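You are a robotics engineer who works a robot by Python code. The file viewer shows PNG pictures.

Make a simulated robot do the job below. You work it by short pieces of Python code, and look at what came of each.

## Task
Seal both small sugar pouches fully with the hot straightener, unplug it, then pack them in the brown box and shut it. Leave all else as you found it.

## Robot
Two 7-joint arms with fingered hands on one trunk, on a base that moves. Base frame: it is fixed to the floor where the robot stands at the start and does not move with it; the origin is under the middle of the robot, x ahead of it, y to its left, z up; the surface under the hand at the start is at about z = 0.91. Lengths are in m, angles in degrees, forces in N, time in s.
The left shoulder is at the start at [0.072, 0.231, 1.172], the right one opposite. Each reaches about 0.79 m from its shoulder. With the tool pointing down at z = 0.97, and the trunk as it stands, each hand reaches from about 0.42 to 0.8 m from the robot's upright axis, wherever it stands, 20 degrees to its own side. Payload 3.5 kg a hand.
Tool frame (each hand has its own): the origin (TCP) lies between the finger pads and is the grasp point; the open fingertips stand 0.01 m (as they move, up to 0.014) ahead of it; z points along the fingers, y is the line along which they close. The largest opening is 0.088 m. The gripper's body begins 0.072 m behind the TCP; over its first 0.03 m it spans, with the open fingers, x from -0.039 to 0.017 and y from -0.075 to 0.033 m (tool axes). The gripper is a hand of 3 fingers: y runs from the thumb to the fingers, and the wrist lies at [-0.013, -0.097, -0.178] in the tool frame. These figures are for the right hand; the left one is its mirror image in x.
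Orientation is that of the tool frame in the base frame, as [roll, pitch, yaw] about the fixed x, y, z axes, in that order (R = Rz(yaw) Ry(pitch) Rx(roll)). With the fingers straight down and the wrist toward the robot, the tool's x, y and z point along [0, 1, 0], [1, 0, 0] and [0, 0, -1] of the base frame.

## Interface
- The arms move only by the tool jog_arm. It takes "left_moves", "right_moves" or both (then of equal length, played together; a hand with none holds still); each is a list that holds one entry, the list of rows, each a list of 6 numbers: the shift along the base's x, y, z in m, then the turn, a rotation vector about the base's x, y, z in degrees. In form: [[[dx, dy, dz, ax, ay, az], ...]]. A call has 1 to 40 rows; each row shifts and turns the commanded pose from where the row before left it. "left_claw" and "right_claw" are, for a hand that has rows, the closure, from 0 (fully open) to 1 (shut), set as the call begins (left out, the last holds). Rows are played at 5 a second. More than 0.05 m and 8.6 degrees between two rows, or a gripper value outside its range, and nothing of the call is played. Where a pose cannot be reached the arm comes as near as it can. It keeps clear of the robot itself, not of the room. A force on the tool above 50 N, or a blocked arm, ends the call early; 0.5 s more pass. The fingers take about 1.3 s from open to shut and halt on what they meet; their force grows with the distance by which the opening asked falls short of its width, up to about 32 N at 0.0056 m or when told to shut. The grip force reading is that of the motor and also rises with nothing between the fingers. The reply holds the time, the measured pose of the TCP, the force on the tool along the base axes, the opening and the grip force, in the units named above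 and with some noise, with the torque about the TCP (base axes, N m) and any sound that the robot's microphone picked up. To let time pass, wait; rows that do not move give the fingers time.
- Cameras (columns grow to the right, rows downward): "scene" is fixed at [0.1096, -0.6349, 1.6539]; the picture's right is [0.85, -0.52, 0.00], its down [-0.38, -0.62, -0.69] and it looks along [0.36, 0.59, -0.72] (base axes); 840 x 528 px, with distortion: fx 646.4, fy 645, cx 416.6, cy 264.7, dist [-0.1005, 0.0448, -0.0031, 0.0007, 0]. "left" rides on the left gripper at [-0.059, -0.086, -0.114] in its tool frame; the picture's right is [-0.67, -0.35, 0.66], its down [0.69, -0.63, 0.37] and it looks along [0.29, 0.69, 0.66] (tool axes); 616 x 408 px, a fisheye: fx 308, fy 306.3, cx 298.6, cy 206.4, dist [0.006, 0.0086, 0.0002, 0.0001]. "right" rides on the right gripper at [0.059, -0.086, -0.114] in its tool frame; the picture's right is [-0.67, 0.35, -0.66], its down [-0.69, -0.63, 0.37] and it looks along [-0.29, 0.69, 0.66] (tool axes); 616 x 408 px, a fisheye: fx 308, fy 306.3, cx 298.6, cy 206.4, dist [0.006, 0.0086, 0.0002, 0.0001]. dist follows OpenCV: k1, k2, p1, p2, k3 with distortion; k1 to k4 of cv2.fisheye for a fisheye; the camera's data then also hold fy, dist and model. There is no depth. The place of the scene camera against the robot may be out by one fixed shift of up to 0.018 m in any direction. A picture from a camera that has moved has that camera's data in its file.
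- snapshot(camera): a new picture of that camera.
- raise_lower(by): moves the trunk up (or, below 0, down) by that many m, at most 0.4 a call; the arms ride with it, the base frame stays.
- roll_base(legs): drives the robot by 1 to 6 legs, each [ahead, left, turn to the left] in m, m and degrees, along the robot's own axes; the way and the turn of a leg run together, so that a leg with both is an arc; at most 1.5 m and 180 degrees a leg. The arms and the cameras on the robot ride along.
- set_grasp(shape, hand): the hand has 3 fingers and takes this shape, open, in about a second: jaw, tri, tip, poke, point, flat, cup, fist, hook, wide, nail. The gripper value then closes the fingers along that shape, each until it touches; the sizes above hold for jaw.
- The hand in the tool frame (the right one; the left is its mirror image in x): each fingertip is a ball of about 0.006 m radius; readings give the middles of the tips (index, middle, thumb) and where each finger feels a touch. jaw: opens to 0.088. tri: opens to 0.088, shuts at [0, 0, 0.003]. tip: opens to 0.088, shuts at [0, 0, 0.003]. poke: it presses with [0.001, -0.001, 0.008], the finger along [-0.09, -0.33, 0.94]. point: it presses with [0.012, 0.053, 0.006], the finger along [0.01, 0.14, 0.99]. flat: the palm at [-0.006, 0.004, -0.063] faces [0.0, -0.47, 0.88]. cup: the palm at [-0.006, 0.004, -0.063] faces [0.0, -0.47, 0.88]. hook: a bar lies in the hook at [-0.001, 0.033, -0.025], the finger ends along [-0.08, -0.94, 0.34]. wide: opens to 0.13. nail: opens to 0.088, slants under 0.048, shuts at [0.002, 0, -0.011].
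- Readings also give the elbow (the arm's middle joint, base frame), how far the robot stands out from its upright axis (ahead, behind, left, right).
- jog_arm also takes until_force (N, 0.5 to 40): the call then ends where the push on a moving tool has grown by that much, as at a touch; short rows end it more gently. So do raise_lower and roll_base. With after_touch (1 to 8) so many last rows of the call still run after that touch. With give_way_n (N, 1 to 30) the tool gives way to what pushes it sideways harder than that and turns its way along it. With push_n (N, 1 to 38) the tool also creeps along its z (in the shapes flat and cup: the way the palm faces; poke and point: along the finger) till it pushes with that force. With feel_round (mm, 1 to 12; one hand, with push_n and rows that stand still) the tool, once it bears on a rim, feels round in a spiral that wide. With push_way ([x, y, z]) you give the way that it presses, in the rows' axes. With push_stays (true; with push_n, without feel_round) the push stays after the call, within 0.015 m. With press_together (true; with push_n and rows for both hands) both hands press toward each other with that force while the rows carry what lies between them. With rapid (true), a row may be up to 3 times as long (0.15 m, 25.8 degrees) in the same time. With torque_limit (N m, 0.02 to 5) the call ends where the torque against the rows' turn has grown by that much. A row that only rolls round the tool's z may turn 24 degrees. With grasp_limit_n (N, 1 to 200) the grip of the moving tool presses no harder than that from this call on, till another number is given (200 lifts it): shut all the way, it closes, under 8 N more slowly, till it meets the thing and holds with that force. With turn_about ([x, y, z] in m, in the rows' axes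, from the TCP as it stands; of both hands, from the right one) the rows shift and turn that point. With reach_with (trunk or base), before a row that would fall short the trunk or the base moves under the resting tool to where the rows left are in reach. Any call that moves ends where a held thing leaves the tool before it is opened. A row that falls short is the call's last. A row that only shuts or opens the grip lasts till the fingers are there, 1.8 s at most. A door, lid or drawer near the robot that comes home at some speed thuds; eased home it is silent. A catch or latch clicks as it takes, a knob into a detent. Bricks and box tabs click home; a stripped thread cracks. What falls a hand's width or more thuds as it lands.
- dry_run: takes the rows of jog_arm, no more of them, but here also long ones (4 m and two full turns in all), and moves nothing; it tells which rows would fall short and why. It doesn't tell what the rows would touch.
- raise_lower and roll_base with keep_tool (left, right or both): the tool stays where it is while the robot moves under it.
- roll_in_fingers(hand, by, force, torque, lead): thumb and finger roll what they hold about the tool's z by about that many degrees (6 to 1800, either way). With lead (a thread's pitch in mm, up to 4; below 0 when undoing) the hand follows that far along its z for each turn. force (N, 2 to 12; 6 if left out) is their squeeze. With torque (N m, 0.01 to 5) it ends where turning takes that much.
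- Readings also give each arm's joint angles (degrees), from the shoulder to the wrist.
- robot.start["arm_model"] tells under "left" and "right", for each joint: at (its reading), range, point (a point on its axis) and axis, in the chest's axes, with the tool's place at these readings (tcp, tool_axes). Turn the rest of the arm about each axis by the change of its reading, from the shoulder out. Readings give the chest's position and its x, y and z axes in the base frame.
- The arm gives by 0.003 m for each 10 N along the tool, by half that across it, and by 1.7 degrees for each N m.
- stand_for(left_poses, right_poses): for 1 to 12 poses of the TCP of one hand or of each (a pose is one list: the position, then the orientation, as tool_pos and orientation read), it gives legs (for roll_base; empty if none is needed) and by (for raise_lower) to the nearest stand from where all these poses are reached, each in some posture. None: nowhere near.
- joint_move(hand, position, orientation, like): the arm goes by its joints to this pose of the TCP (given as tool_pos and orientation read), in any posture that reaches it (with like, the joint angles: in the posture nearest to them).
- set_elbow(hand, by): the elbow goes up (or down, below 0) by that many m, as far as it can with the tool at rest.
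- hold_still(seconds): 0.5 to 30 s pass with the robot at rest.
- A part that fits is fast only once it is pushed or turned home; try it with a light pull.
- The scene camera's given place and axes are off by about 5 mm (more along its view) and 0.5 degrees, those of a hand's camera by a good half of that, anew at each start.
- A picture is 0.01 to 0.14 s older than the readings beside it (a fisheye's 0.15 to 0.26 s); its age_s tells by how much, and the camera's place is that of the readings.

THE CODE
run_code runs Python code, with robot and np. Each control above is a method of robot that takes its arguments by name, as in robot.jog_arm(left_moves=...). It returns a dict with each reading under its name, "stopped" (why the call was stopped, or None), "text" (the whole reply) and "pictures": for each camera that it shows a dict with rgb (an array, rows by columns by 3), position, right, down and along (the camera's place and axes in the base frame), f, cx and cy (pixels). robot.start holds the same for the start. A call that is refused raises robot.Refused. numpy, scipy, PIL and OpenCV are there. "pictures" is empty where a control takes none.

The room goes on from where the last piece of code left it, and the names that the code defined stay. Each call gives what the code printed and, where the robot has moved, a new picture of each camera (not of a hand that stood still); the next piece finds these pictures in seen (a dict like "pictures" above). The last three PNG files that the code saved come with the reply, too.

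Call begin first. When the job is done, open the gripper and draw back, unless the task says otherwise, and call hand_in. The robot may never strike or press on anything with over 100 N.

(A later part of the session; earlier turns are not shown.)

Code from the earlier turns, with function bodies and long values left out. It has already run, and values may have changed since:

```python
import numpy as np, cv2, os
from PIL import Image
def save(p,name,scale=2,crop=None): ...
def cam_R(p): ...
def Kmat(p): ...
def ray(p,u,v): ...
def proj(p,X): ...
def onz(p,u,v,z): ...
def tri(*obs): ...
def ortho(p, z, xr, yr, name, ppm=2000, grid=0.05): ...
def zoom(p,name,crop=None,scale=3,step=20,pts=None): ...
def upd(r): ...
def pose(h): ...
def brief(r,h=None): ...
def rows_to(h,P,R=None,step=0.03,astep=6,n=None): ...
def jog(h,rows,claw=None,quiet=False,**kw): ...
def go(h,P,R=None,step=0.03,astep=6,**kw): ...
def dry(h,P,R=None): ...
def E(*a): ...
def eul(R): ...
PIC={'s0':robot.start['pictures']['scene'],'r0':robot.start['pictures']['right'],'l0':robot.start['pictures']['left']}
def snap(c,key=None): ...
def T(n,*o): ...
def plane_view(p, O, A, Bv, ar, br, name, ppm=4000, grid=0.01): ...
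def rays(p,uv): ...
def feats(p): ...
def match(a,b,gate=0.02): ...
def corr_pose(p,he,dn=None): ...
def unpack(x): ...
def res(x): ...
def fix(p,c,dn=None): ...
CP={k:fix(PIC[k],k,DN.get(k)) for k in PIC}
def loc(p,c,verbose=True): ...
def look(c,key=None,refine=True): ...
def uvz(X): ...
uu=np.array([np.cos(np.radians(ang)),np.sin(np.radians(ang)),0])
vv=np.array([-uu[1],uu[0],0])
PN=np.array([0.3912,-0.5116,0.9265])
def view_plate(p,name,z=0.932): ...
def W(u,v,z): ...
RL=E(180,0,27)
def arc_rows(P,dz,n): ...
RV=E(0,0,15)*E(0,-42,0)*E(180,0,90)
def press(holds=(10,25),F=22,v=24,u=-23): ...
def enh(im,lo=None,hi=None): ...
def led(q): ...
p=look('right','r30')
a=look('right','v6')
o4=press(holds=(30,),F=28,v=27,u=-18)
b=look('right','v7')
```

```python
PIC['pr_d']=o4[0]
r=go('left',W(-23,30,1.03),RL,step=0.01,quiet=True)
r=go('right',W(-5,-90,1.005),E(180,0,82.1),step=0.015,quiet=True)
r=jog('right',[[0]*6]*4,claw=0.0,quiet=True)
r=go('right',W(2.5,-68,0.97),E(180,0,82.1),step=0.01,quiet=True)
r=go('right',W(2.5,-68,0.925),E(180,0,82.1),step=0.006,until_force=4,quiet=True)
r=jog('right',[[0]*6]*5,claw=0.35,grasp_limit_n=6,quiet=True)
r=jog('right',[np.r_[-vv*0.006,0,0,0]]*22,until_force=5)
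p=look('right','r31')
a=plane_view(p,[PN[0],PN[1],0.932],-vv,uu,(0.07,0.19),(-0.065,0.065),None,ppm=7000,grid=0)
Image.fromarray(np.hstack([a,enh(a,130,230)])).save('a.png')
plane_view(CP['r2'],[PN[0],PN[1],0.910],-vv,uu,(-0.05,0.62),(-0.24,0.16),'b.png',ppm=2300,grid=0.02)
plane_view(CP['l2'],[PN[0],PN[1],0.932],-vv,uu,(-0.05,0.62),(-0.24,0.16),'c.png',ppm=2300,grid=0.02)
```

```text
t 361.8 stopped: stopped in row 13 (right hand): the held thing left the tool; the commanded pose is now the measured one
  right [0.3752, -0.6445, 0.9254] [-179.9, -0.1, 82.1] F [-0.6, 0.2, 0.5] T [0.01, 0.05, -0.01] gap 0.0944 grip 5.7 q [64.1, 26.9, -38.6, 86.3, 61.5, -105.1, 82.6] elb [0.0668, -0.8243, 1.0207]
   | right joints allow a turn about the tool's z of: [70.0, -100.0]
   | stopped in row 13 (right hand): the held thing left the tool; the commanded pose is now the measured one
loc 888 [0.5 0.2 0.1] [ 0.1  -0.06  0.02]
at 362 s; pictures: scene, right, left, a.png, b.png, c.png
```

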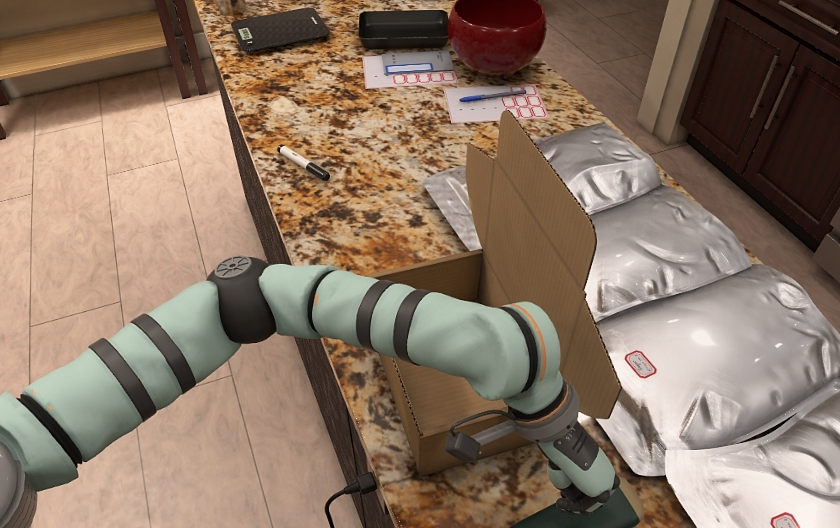

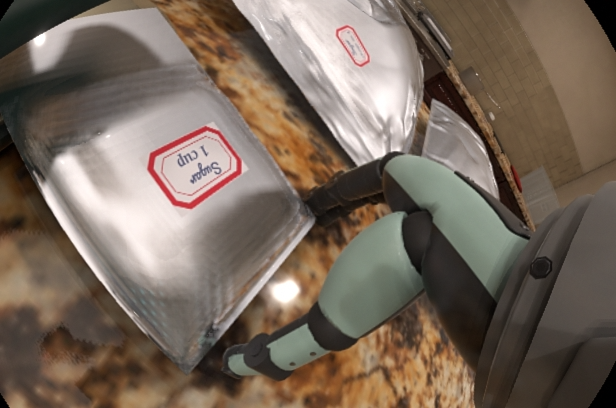

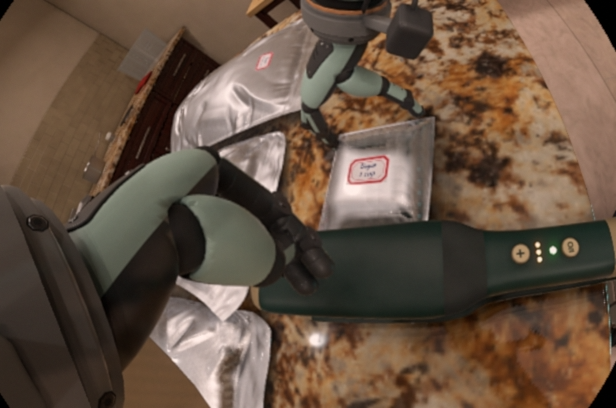

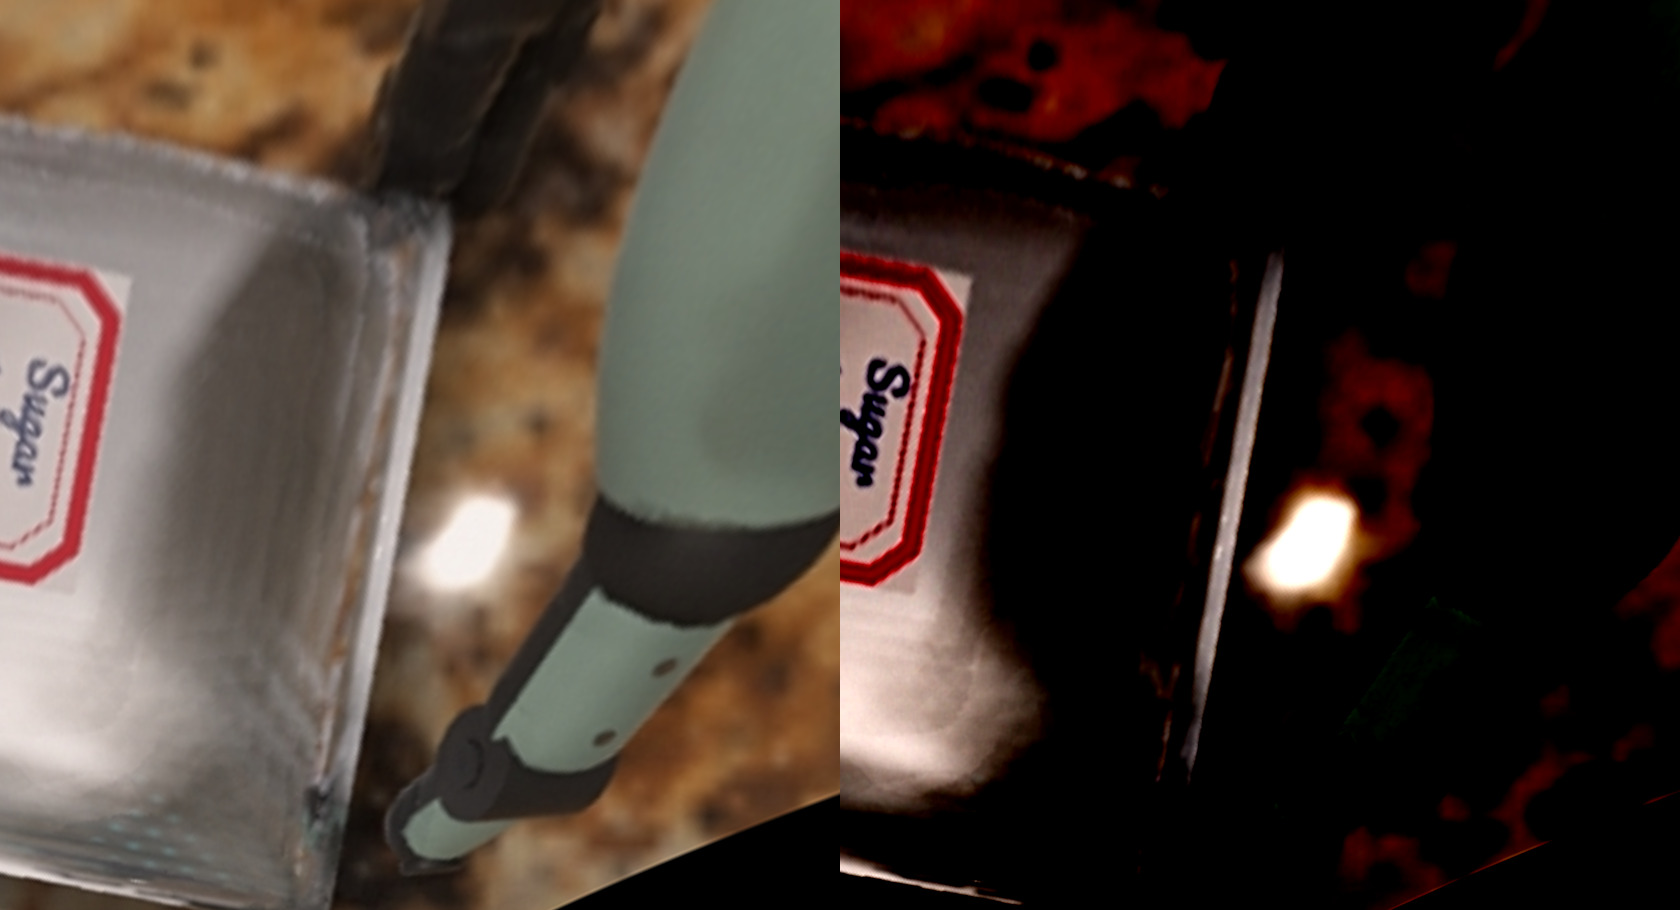

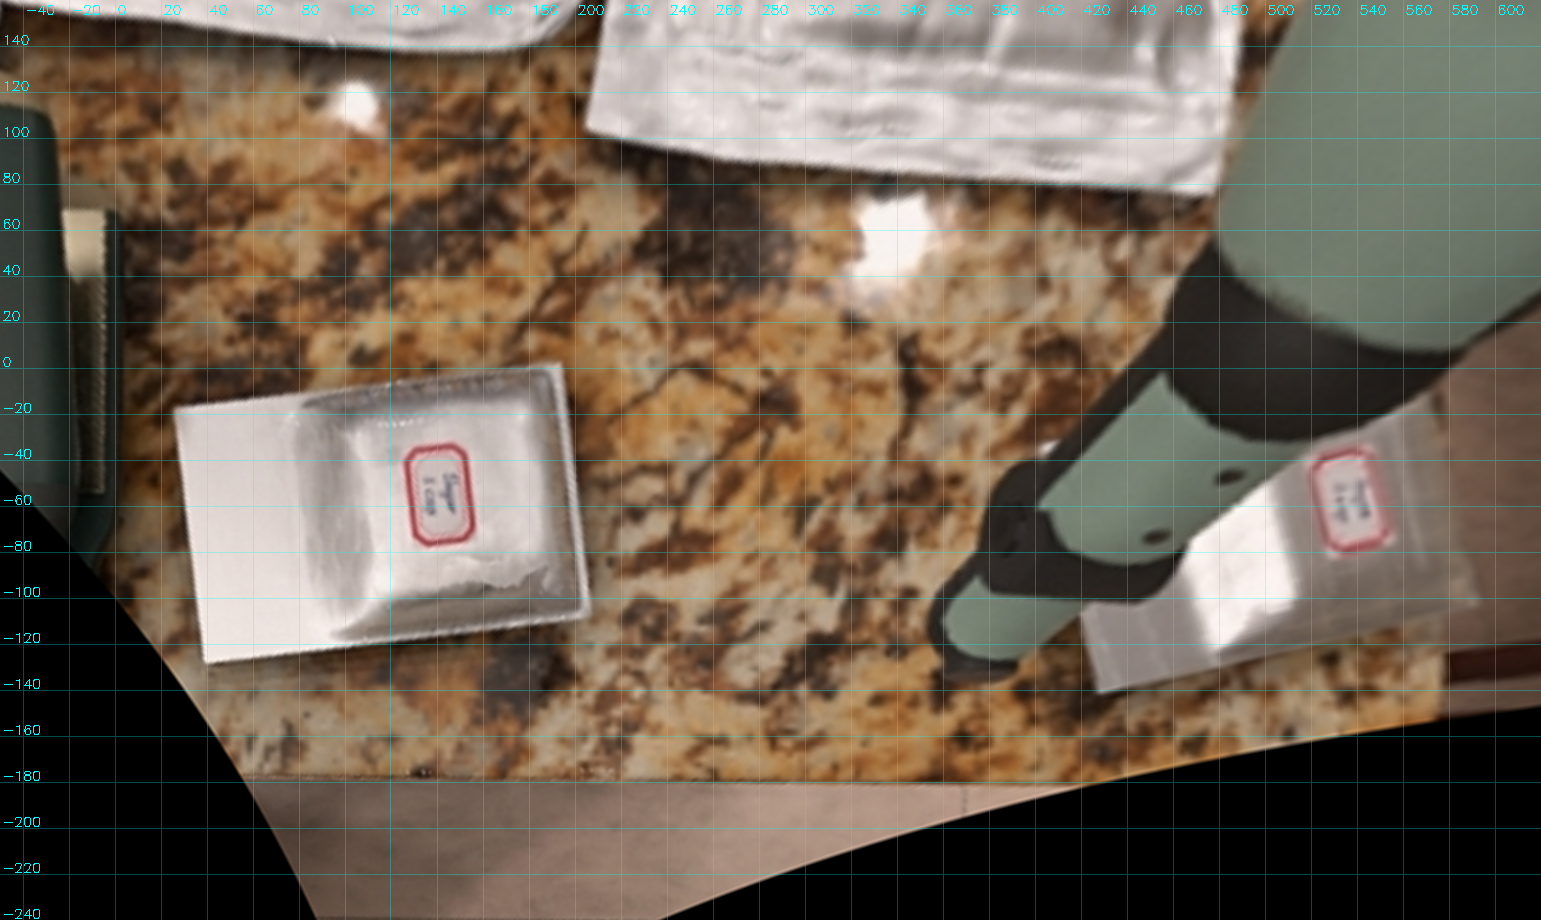

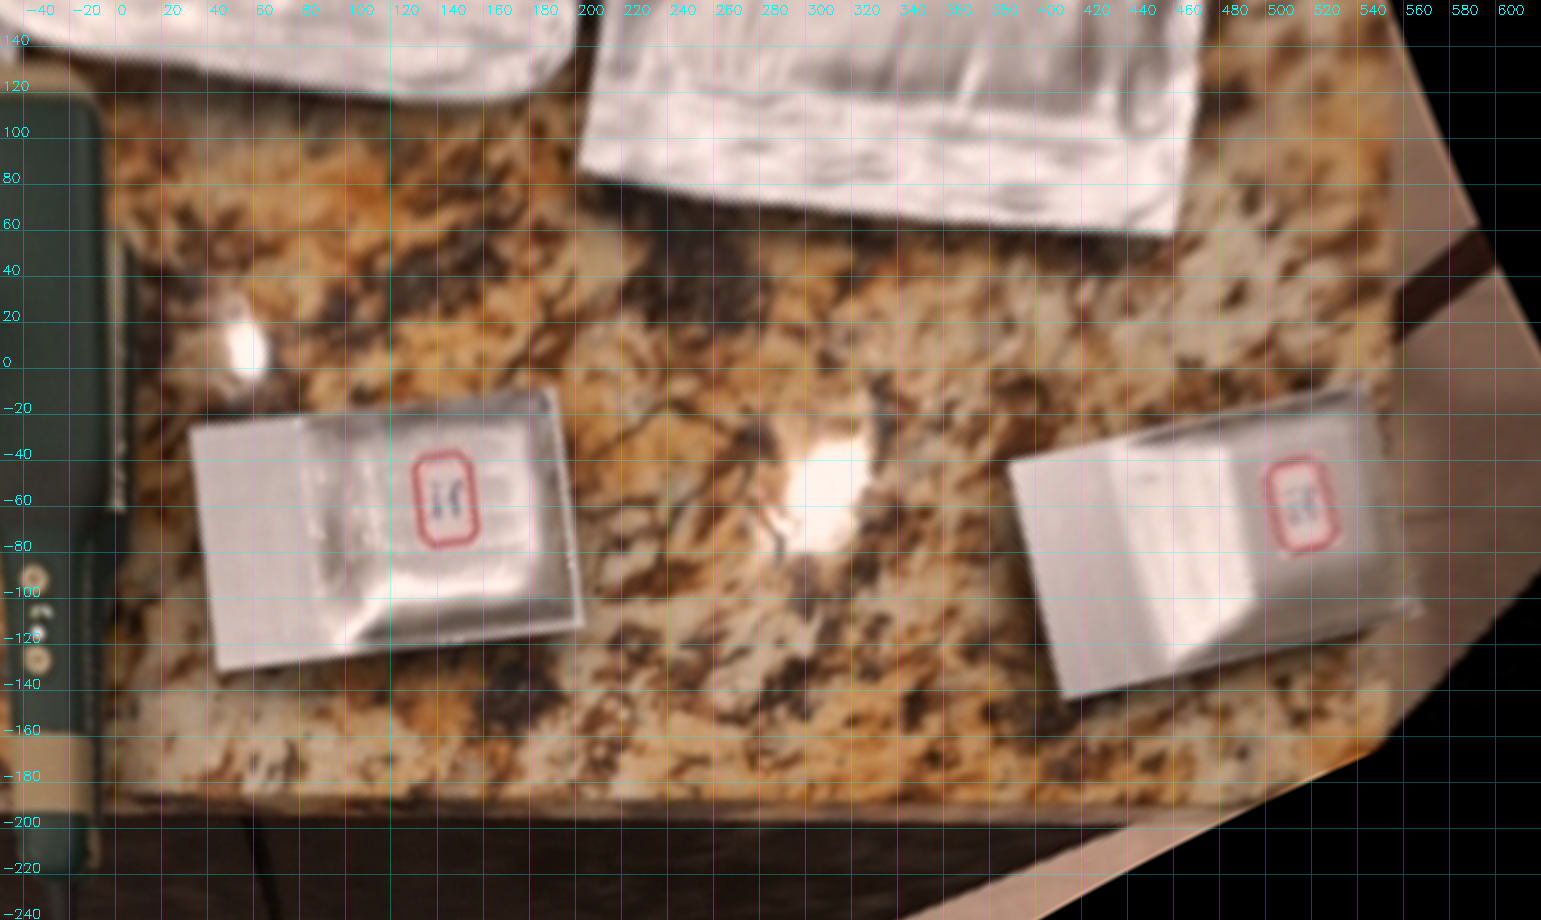

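```python
r=jog('right',[[0]*6]*4,claw=0.0,quiet=True)
r=jog('right',[[0,0,0.01,0,0,0]]*4+[[0]*6]*2,quiet=True)
p=look('right','r32')
plane_view(p,[PN[0],PN[1],0.932],-vv,uu,(-0.05,0.15),(-0.09,0.08),'a.png',ppm=5000)
```

```text
loc 1154 [0.6 0.3 0.4] [-0.02 -0.08 -0.06]
at 365 s; pictures: scene, right, a.png
```

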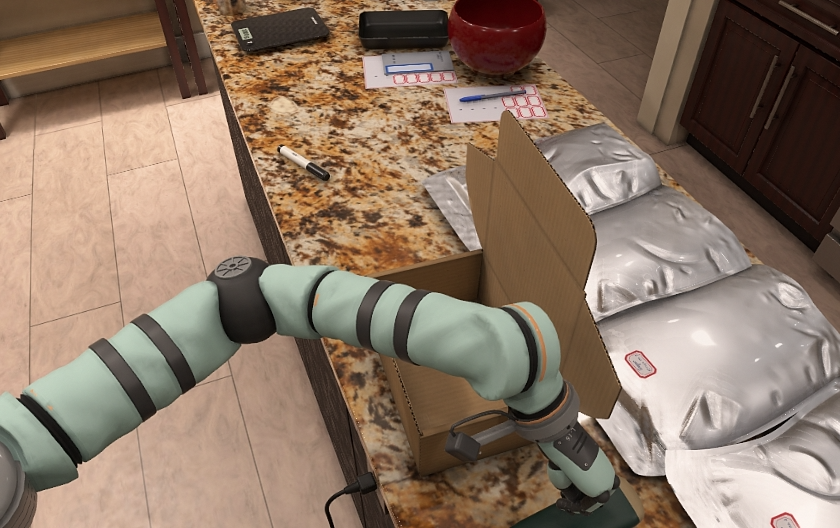

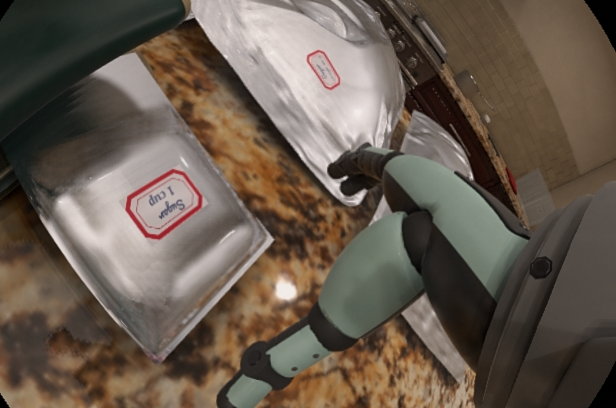

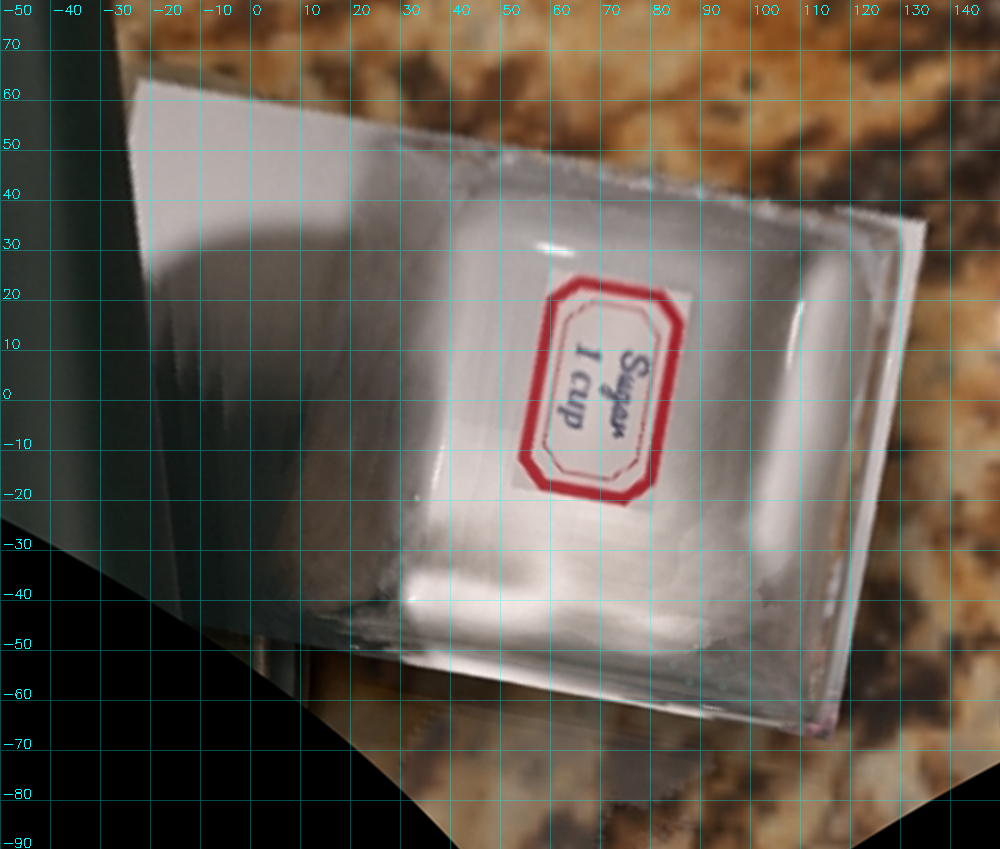

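```python
def grip_pouch(u,v,a,z=0.9268,F=7):
    d=np.array([np.cos(np.radians(a)),np.sin(np.radians(a))])*2.5
    R=E(180,0,82.1+a)
    r=go('right',W(u+d[0],v+d[1],0.965),R,step=0.015,quiet=True,claw=0.0)
    r=go('right',W(u+d[0],v+d[1],z+0.006),R,step=0.006,until_force=4,quiet=True)
    if r['stopped']: print('STOP',r['stopped']);return r
    r=go('right',W(u+d[0],v+d[1],z),R,step=0.003,quiet=True)
    r=jog('right',[[0]*6]*5,claw=0.35,grasp_limit_n=F)
    print(r['right_fingertips']);return r
r=grip_pouch(-6.3,-72,-10.2)
r=jog('right',[np.r_[-vv*0.003,0,0,0]]*8+[[0]*6]*2)
p=look('right','r33')
plane_view(p,[PN[0],PN[1],0.932],-vv,uu,(-0.05,0.15),(-0.09,0.08),'a.png',ppm=5000)
```

```text
t 370.8 stopped: None
  right [0.375, -0.5816, 0.9262] [179.7, -0.3, 71.8] F [-2.0, 0.5, 1.9] T [0.01, 0.04, 0.0] gap 0.1011 grip 6.9 q [69.1, 16.5, -42.0, 79.6, 58.5, -114.9, 100.7] elb [0.0864, -0.7639, 1.0266]
   | left_mean force: [0.28, 0.03, -0.06]
   | right_mean force: [-0.34, 0.02, 0.87]
   | right_touch: [[0.0049, 0.0493, -0.0038], [-0.0089, 0.0496, -0.0033], [0.0013, -0.0549, -0.0049]]
   | right joints allow a turn about the tool's z of: [30.0, -110.0]
[[0.0043, 0.0551, -0.0013], [-0.0096, 0.0531, 0.0012], [0.001, -0.0577, -0.0039]]
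t 372.9 stopped: None
  right [0.3725, -0.6058, 0.928] [179.7, -0.3, 71.7] F [0.3, 0.5, 2.4] T [-0.02, 0.04, 0.02] gap 0.1021 grip 7.1 q [67.0, 19.6, -40.6, 82.9, 59.4, -115.4, 99.6] elb [0.0799, -0.7823, 1.0218]
   | left_mean force: [-0.11, -0.08, 0.26]
   | right_mean force: [0.76, 1.3, 2.14]
   | right_touch: [[0.0061, 0.0489, -0.0039], [-0.0083, 0.0485, -0.0039], [0.0, -0.056, -0.0045]]
   | right joints allow a turn about the tool's z of: [40.0, -120.0]
loc 692 [ 0.3  0.5 -0.5] [ 0.03 -0.   -0.04]
at 373 s; pictures: scene, right, a.png
```

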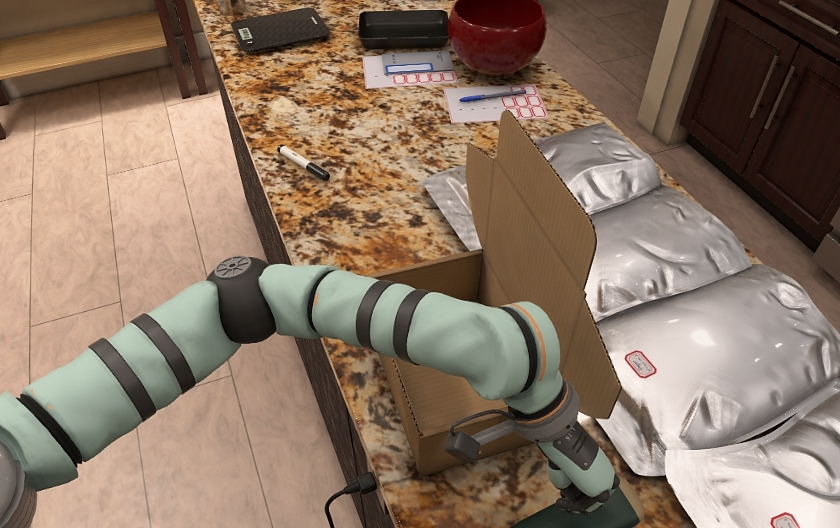

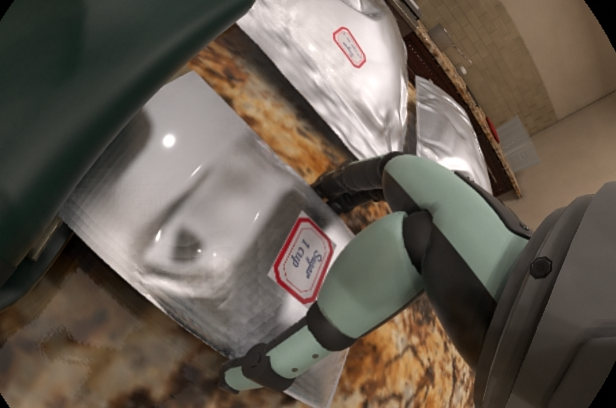

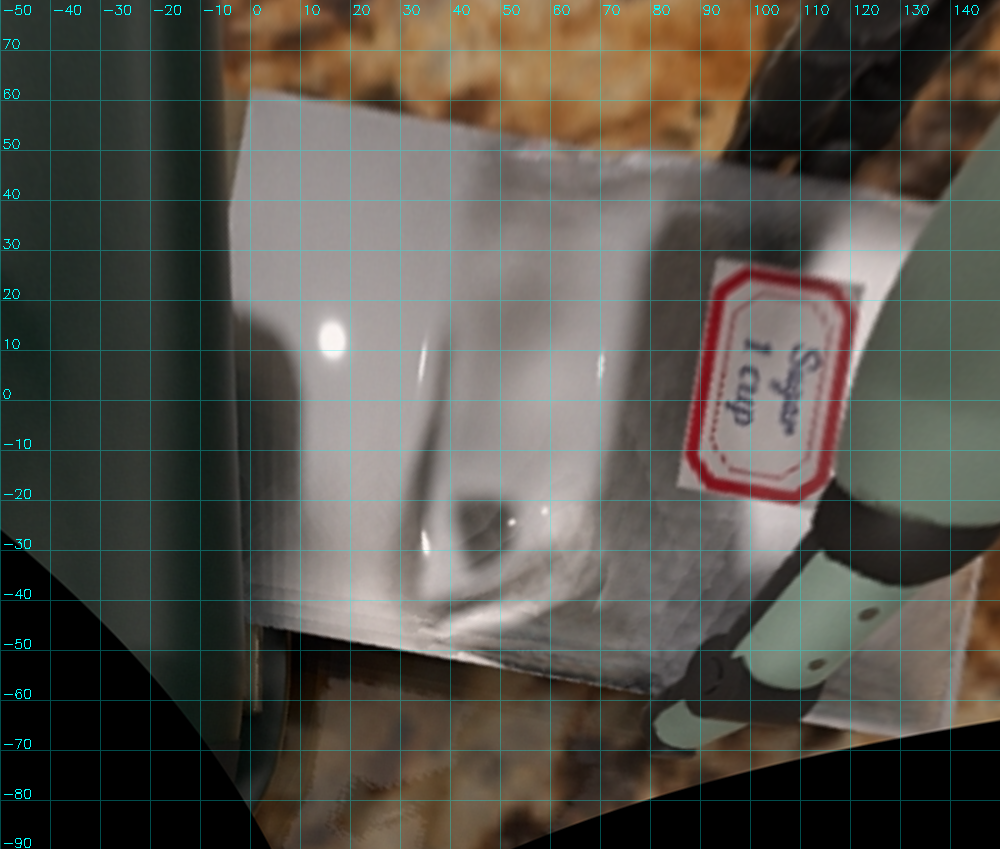

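```python
r=jog('right',[np.r_[-vv*0.004,0,0,0]]*14)
dry('right',W(-70,-135,0.9268),E(180,0,172.1))
r=go('right',W(-40,-145,0.9268),E(180,0,120),step=0.005,astep=2.5)
r=go('right',W(-70,-125,0.9268),E(180,0,172.1),step=0.005,astep=2.5)
r=jog('right',[[0]*6]*2,quiet=True)
p=look('right','r34')
plane_view(p,[PN[0],PN[1],0.932],-vv,uu,(0.02,0.22),(-0.24,0.0),'a.png',ppm=4000)
```

```text
t 376.1 stopped: None
  right [0.3662, -0.6629, 0.9271] [179.8, -0.4, 71.7] F [-0.9, 1.6, 1.6] T [0.03, 0.1, -0.03] gap 0.102 grip 7.0 q [63.3, 27.5, -38.4, 88.7, 61.9, -113.6, 95.8] elb [0.0626, -0.8281, 1.0204]
   | right_touch: [[0.006, 0.0493, -0.0039], [-0.0093, 0.0495, -0.003], [0.0015, -0.0562, -0.0048]]
   | right joints allow a turn about the tool's z of: [60.0, -120.0]
every row is in reach
right fingertips at the last pose, as now bent (base frame): [[0.304, -0.582, 0.927], [0.319, -0.586, 0.925], [0.294, -0.695, 0.932]]
t 380.4 stopped: None
  right [0.332, -0.649, 0.9274] [-179.8, 0.1, 120.0] F [1.4, 0.2, 3.6] T [-0.02, 0.05, -0.03] gap 0.1009 grip 6.7 q [58.4, 36.4, -35.1, 94.6, 78.9, -89.7, 39.4] elb [0.0374, -0.8749, 1.0158]
   | right_touch: [[0.0044, 0.0482, -0.0055], [-0.0086, 0.0493, -0.004], [0.0009, -0.0563, -0.0049]]
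   | right joints allow a turn about the tool's z of: [90.0, -100.0]
t 385.1 stopped: None
  right [0.3051, -0.6253, 0.9281] [179.8, 0.0, 172.2] F [1.4, -0.2, 3.0] T [-0.17, 0.04, -0.04] gap 0.1006 grip 6.8 q [63.2, 32.9, -33.7, 79.6, 114.8, -100.0, -15.1] elb [0.058, -0.857, 1.0315]
   | right_touch: [[0.0046, 0.049, -0.0042], [-0.0087, 0.0481, -0.003], [0.001, -0.0555, -0.0037]]
   | right joints allow a turn about the tool's z of: [130.0, -80.0]
loc 624 [-0.4 -1.6 -0.8] [-0.03 -0.01  0.07]
at 386 s; pictures: scene, right, a.png
```

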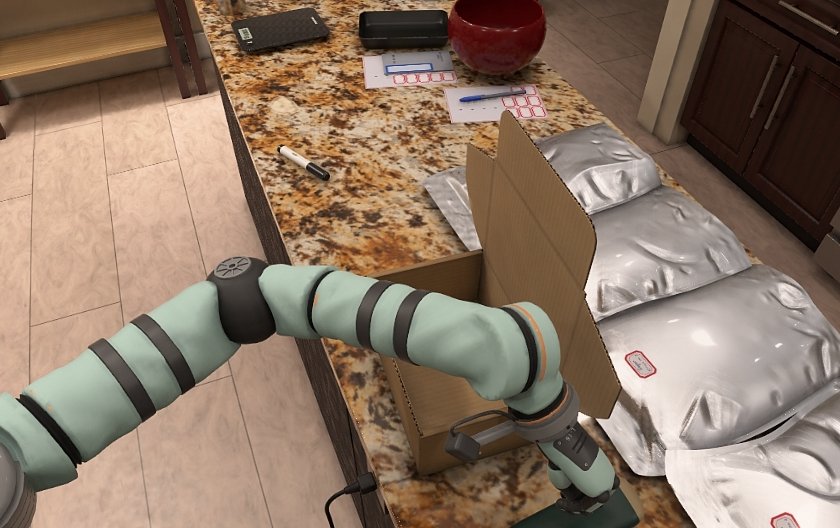

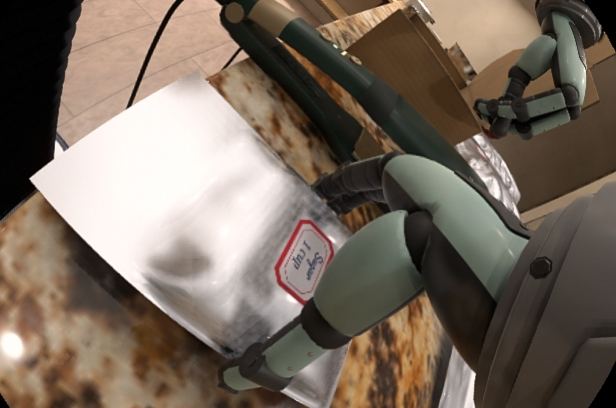

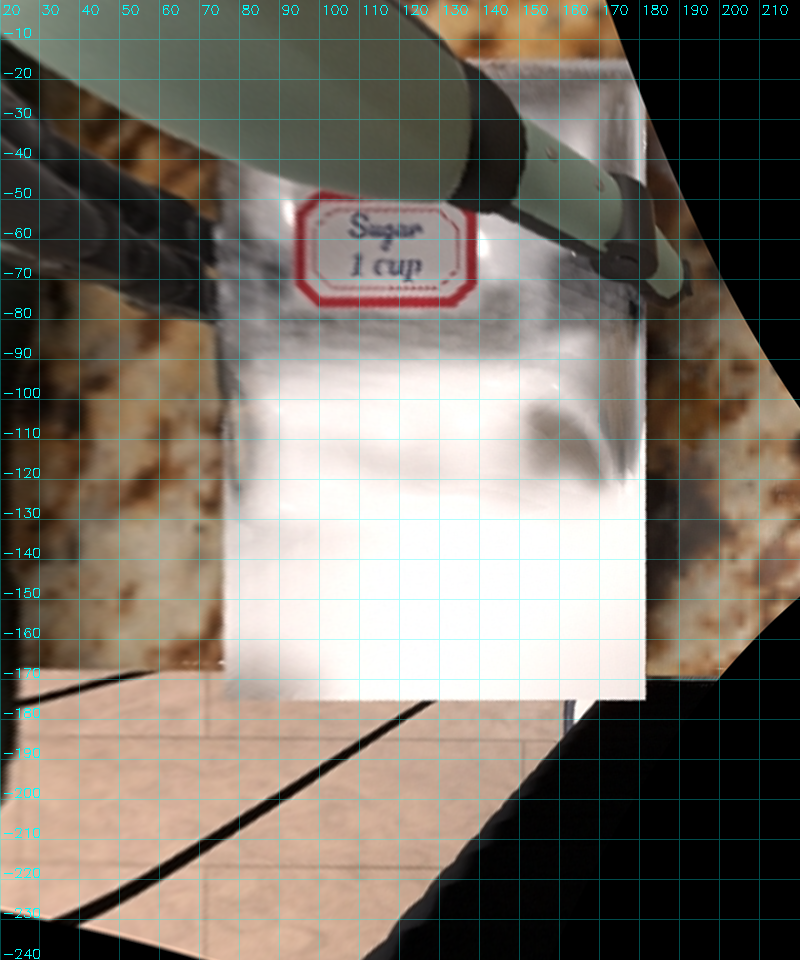

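```python
r=jog('right',[np.r_[-uu*0.004,0,0,0]]*15)
r=jog('right',[[0]*6]*2,quiet=True)
p=look('right','r35')
plane_view(p,[PN[0],PN[1],0.932],-vv,uu,(0.02,0.22),(-0.28,-0.04),'a.png',ppm=4000)
r=jog('right',[[0]*6]*4,claw=0.0,quiet=True)
r=jog('right',[[0,0,0.015,0,0,0]]*6,quiet=True)
def tiltpose(yaw,tilt): return E(0,0,yaw-90)*E(0,-tilt,0)*E(180,0,90)
r=go('right',W(-110,-230,1.04),E(180,0,100),astep=8,claw=0.8,grasp_limit_n=200)
dry('right',W(-215,-215,0.965),tiltpose(110,70))
```

```text
t 389.0 stopped: None
  right [0.2447, -0.6187, 0.9278] [-179.8, 0.1, 172.3] F [2.3, -0.2, 3.2] T [-0.11, 0.01, 0.04] gap 0.1004 grip 7.2 q [57.0, 38.7, -34.9, 97.8, 113.8, -97.7, -5.7] elb [0.0288, -0.8865, 1.018]
   | right_touch: [[0.0047, 0.0485, -0.0049], [-0.0088, 0.0489, -0.0029], [0.0002, -0.0568, -0.0036]]
   | right joints allow a turn about the tool's z of: [120.0, -70.0]
loc 665 [ 0.1 -0.2 -0.1] [ 0.04 -0.07 -0.01]
t 396.2 stopped: None
  right [0.2497, -0.7238, 1.0381] [-179.8, -0.2, 99.9] F [0.4, 0.1, 0.5] T [0.01, 0.0, 0.02] gap 0.0237 grip 0.1 q [67.2, 64.8, -38.0, 119.5, 96.3, -99.5, 76.5] elb [-0.0131, -0.9718, 1.1291]
   | right joints allow a turn about the tool's z of: [110.0, -100.0]
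right hand would fall short: row 7, 8 (row 7: joint 4 at its end (1 is at the shoulder); short by 0.009 m and 5.0 degrees; another posture of the arm reaches the last pose; with reach_with the robot looks for a place from which the rows are in reach)
right fingertips at the last pose, as now bent (base frame): [[0.155, -0.688, 0.98], [0.161, -0.701, 0.982], [0.146, -0.696, 0.951]]
at 396 s; pictures: scene, right, a.png
```

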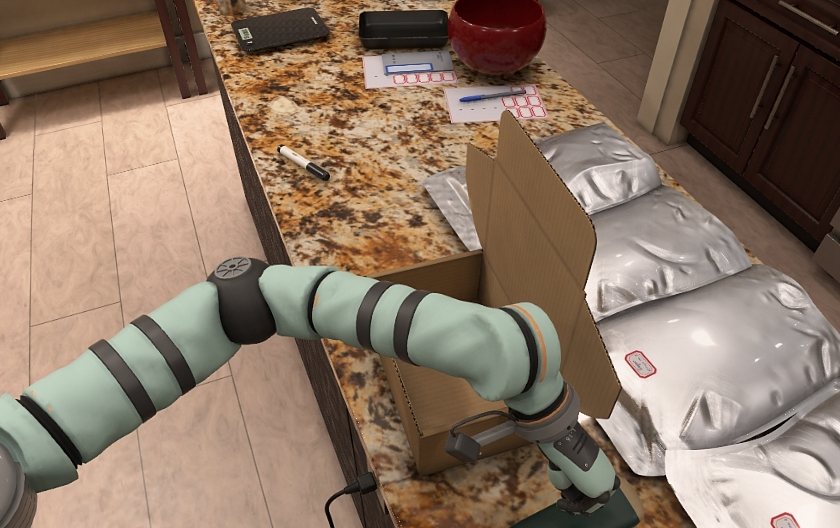

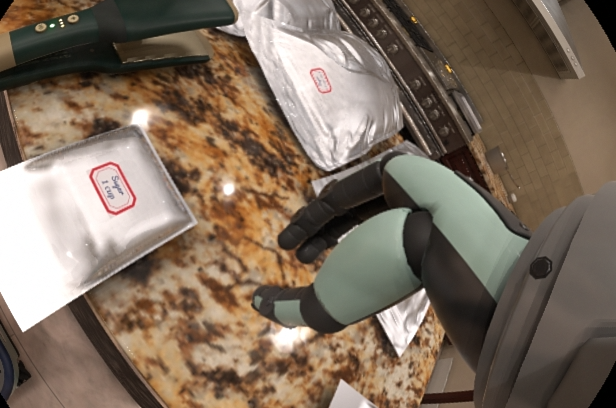

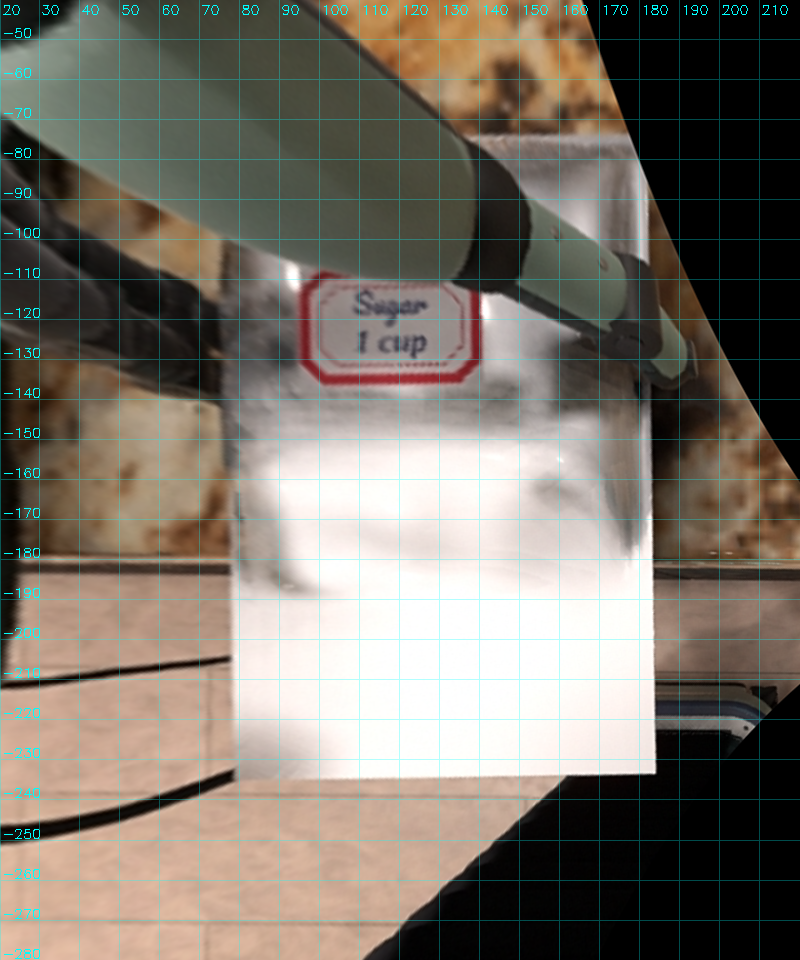

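```python
r=go('left',W(-60,40,1.10),RL,step=0.02,quiet=True)
r=brief(robot.roll_base(legs=[[-0.2,0,0]]));print(r['robot x, y, heading'])
dry('right',W(-225,-225,0.965),tiltpose(110,70))
```

```text
t 399.8 stopped: None
  left [0.1387, -0.4343, 1.1004] [-179.9, 0.2, 26.9] F [-0.3, -0.4, -0.9] T [0.01, 0.01, 0.03] gap 0.0 grip 31.9 q [89.0, 55.6, -52.4, 92.2, 117.9, -84.8, 26.5] elb [-0.0385, -0.1105, 1.1878]
  right [0.0519, -0.6944, 1.0399] [179.9, 0.0, 100.2] F [-0.1, 0.0, -0.7] T [0.02, 0.0, 0.0] gap 0.0246 grip 0.1 q [67.2, 64.7, -38.1, 119.4, 96.2, -99.6, 76.3] elb [-0.2095, -0.9388, 1.1293]
[-0.4236, -0.4494, -8.4]
every row is in reach
right fingertips at the last pose, as now bent (base frame): [[0.145, -0.696, 0.981], [0.15, -0.709, 0.982], [0.133, -0.706, 0.947]]
at 400 s; pictures: scene, right, left
```

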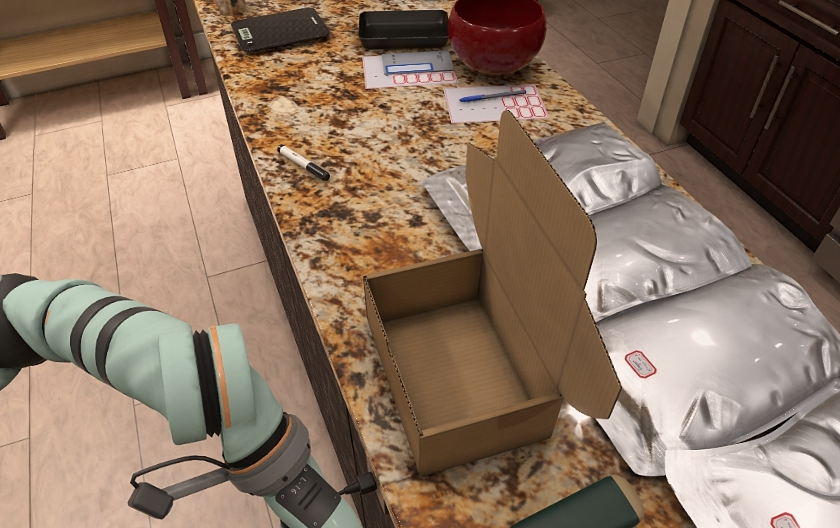

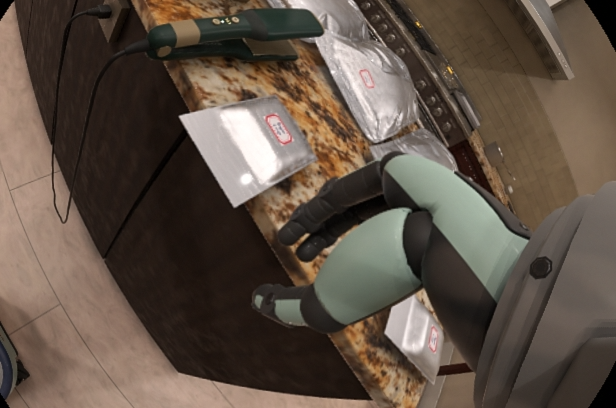

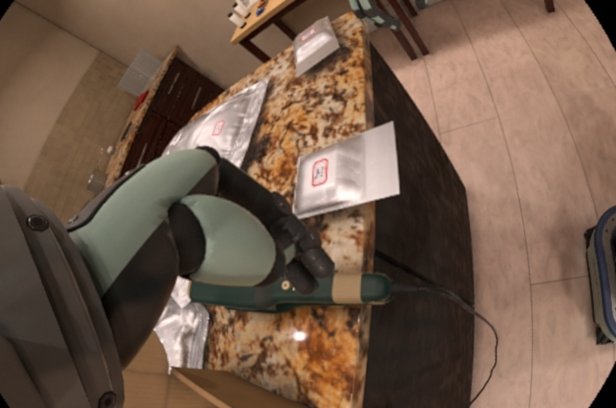

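```python
CP['r36']=loc(seen['right'],'r')
r=go('right',W(-225,-225,0.975),tiltpose(110,70),step=0.015,astep=6)
robot.hold_still(seconds=0.5)
p=look('right','e1',False);print(uvz(p['position']))
r=go('right',W(-225,-235,0.935),tiltpose(115,85),step=0.01,astep=5)
robot.hold_still(seconds=0.5)
p2=look('right','e2',False);print(uvz(p2['position']))
save(p,'a.png',2.5);save(p2,'b.png',2.5)
```

```text
loc 956 [-2.3 -0.5  0. ] [-0.03 -0.26 -0.06]
t 402.6 stopped: None
  right [0.1365, -0.7057, 0.975] [110.1, -0.1, 109.7] F [-0.3, 0.4, -0.4] T [0.05, -0.03, -0.03] gap 0.0247 grip 0.0 q [20.1, 32.6, -14.5, 103.7, -0.7, 3.8, 34.9] elb [-0.3266, -0.8524, 0.9002]
   | right joints allow a turn about the tool's z of: [50.0, -230.0]
[-374.5 -238.7  935.7]
t 404.6 stopped: None
  right [0.1353, -0.712, 0.935] [95.0, 0.1, 115.1] F [0.4, 0.4, 0.3] T [0.0, -0.01, -0.01] gap 0.0247 grip 0.0 q [21.2, 25.4, -13.4, 82.5, -10.3, 42.8, 20.6] elb [-0.316, -0.8232, 0.884]
   | right joints allow a turn about the tool's z of: [60.0, -190.0]
[-358.9 -250.6  861.5]
at 405 s; pictures: scene, right, a.png, b.png
```

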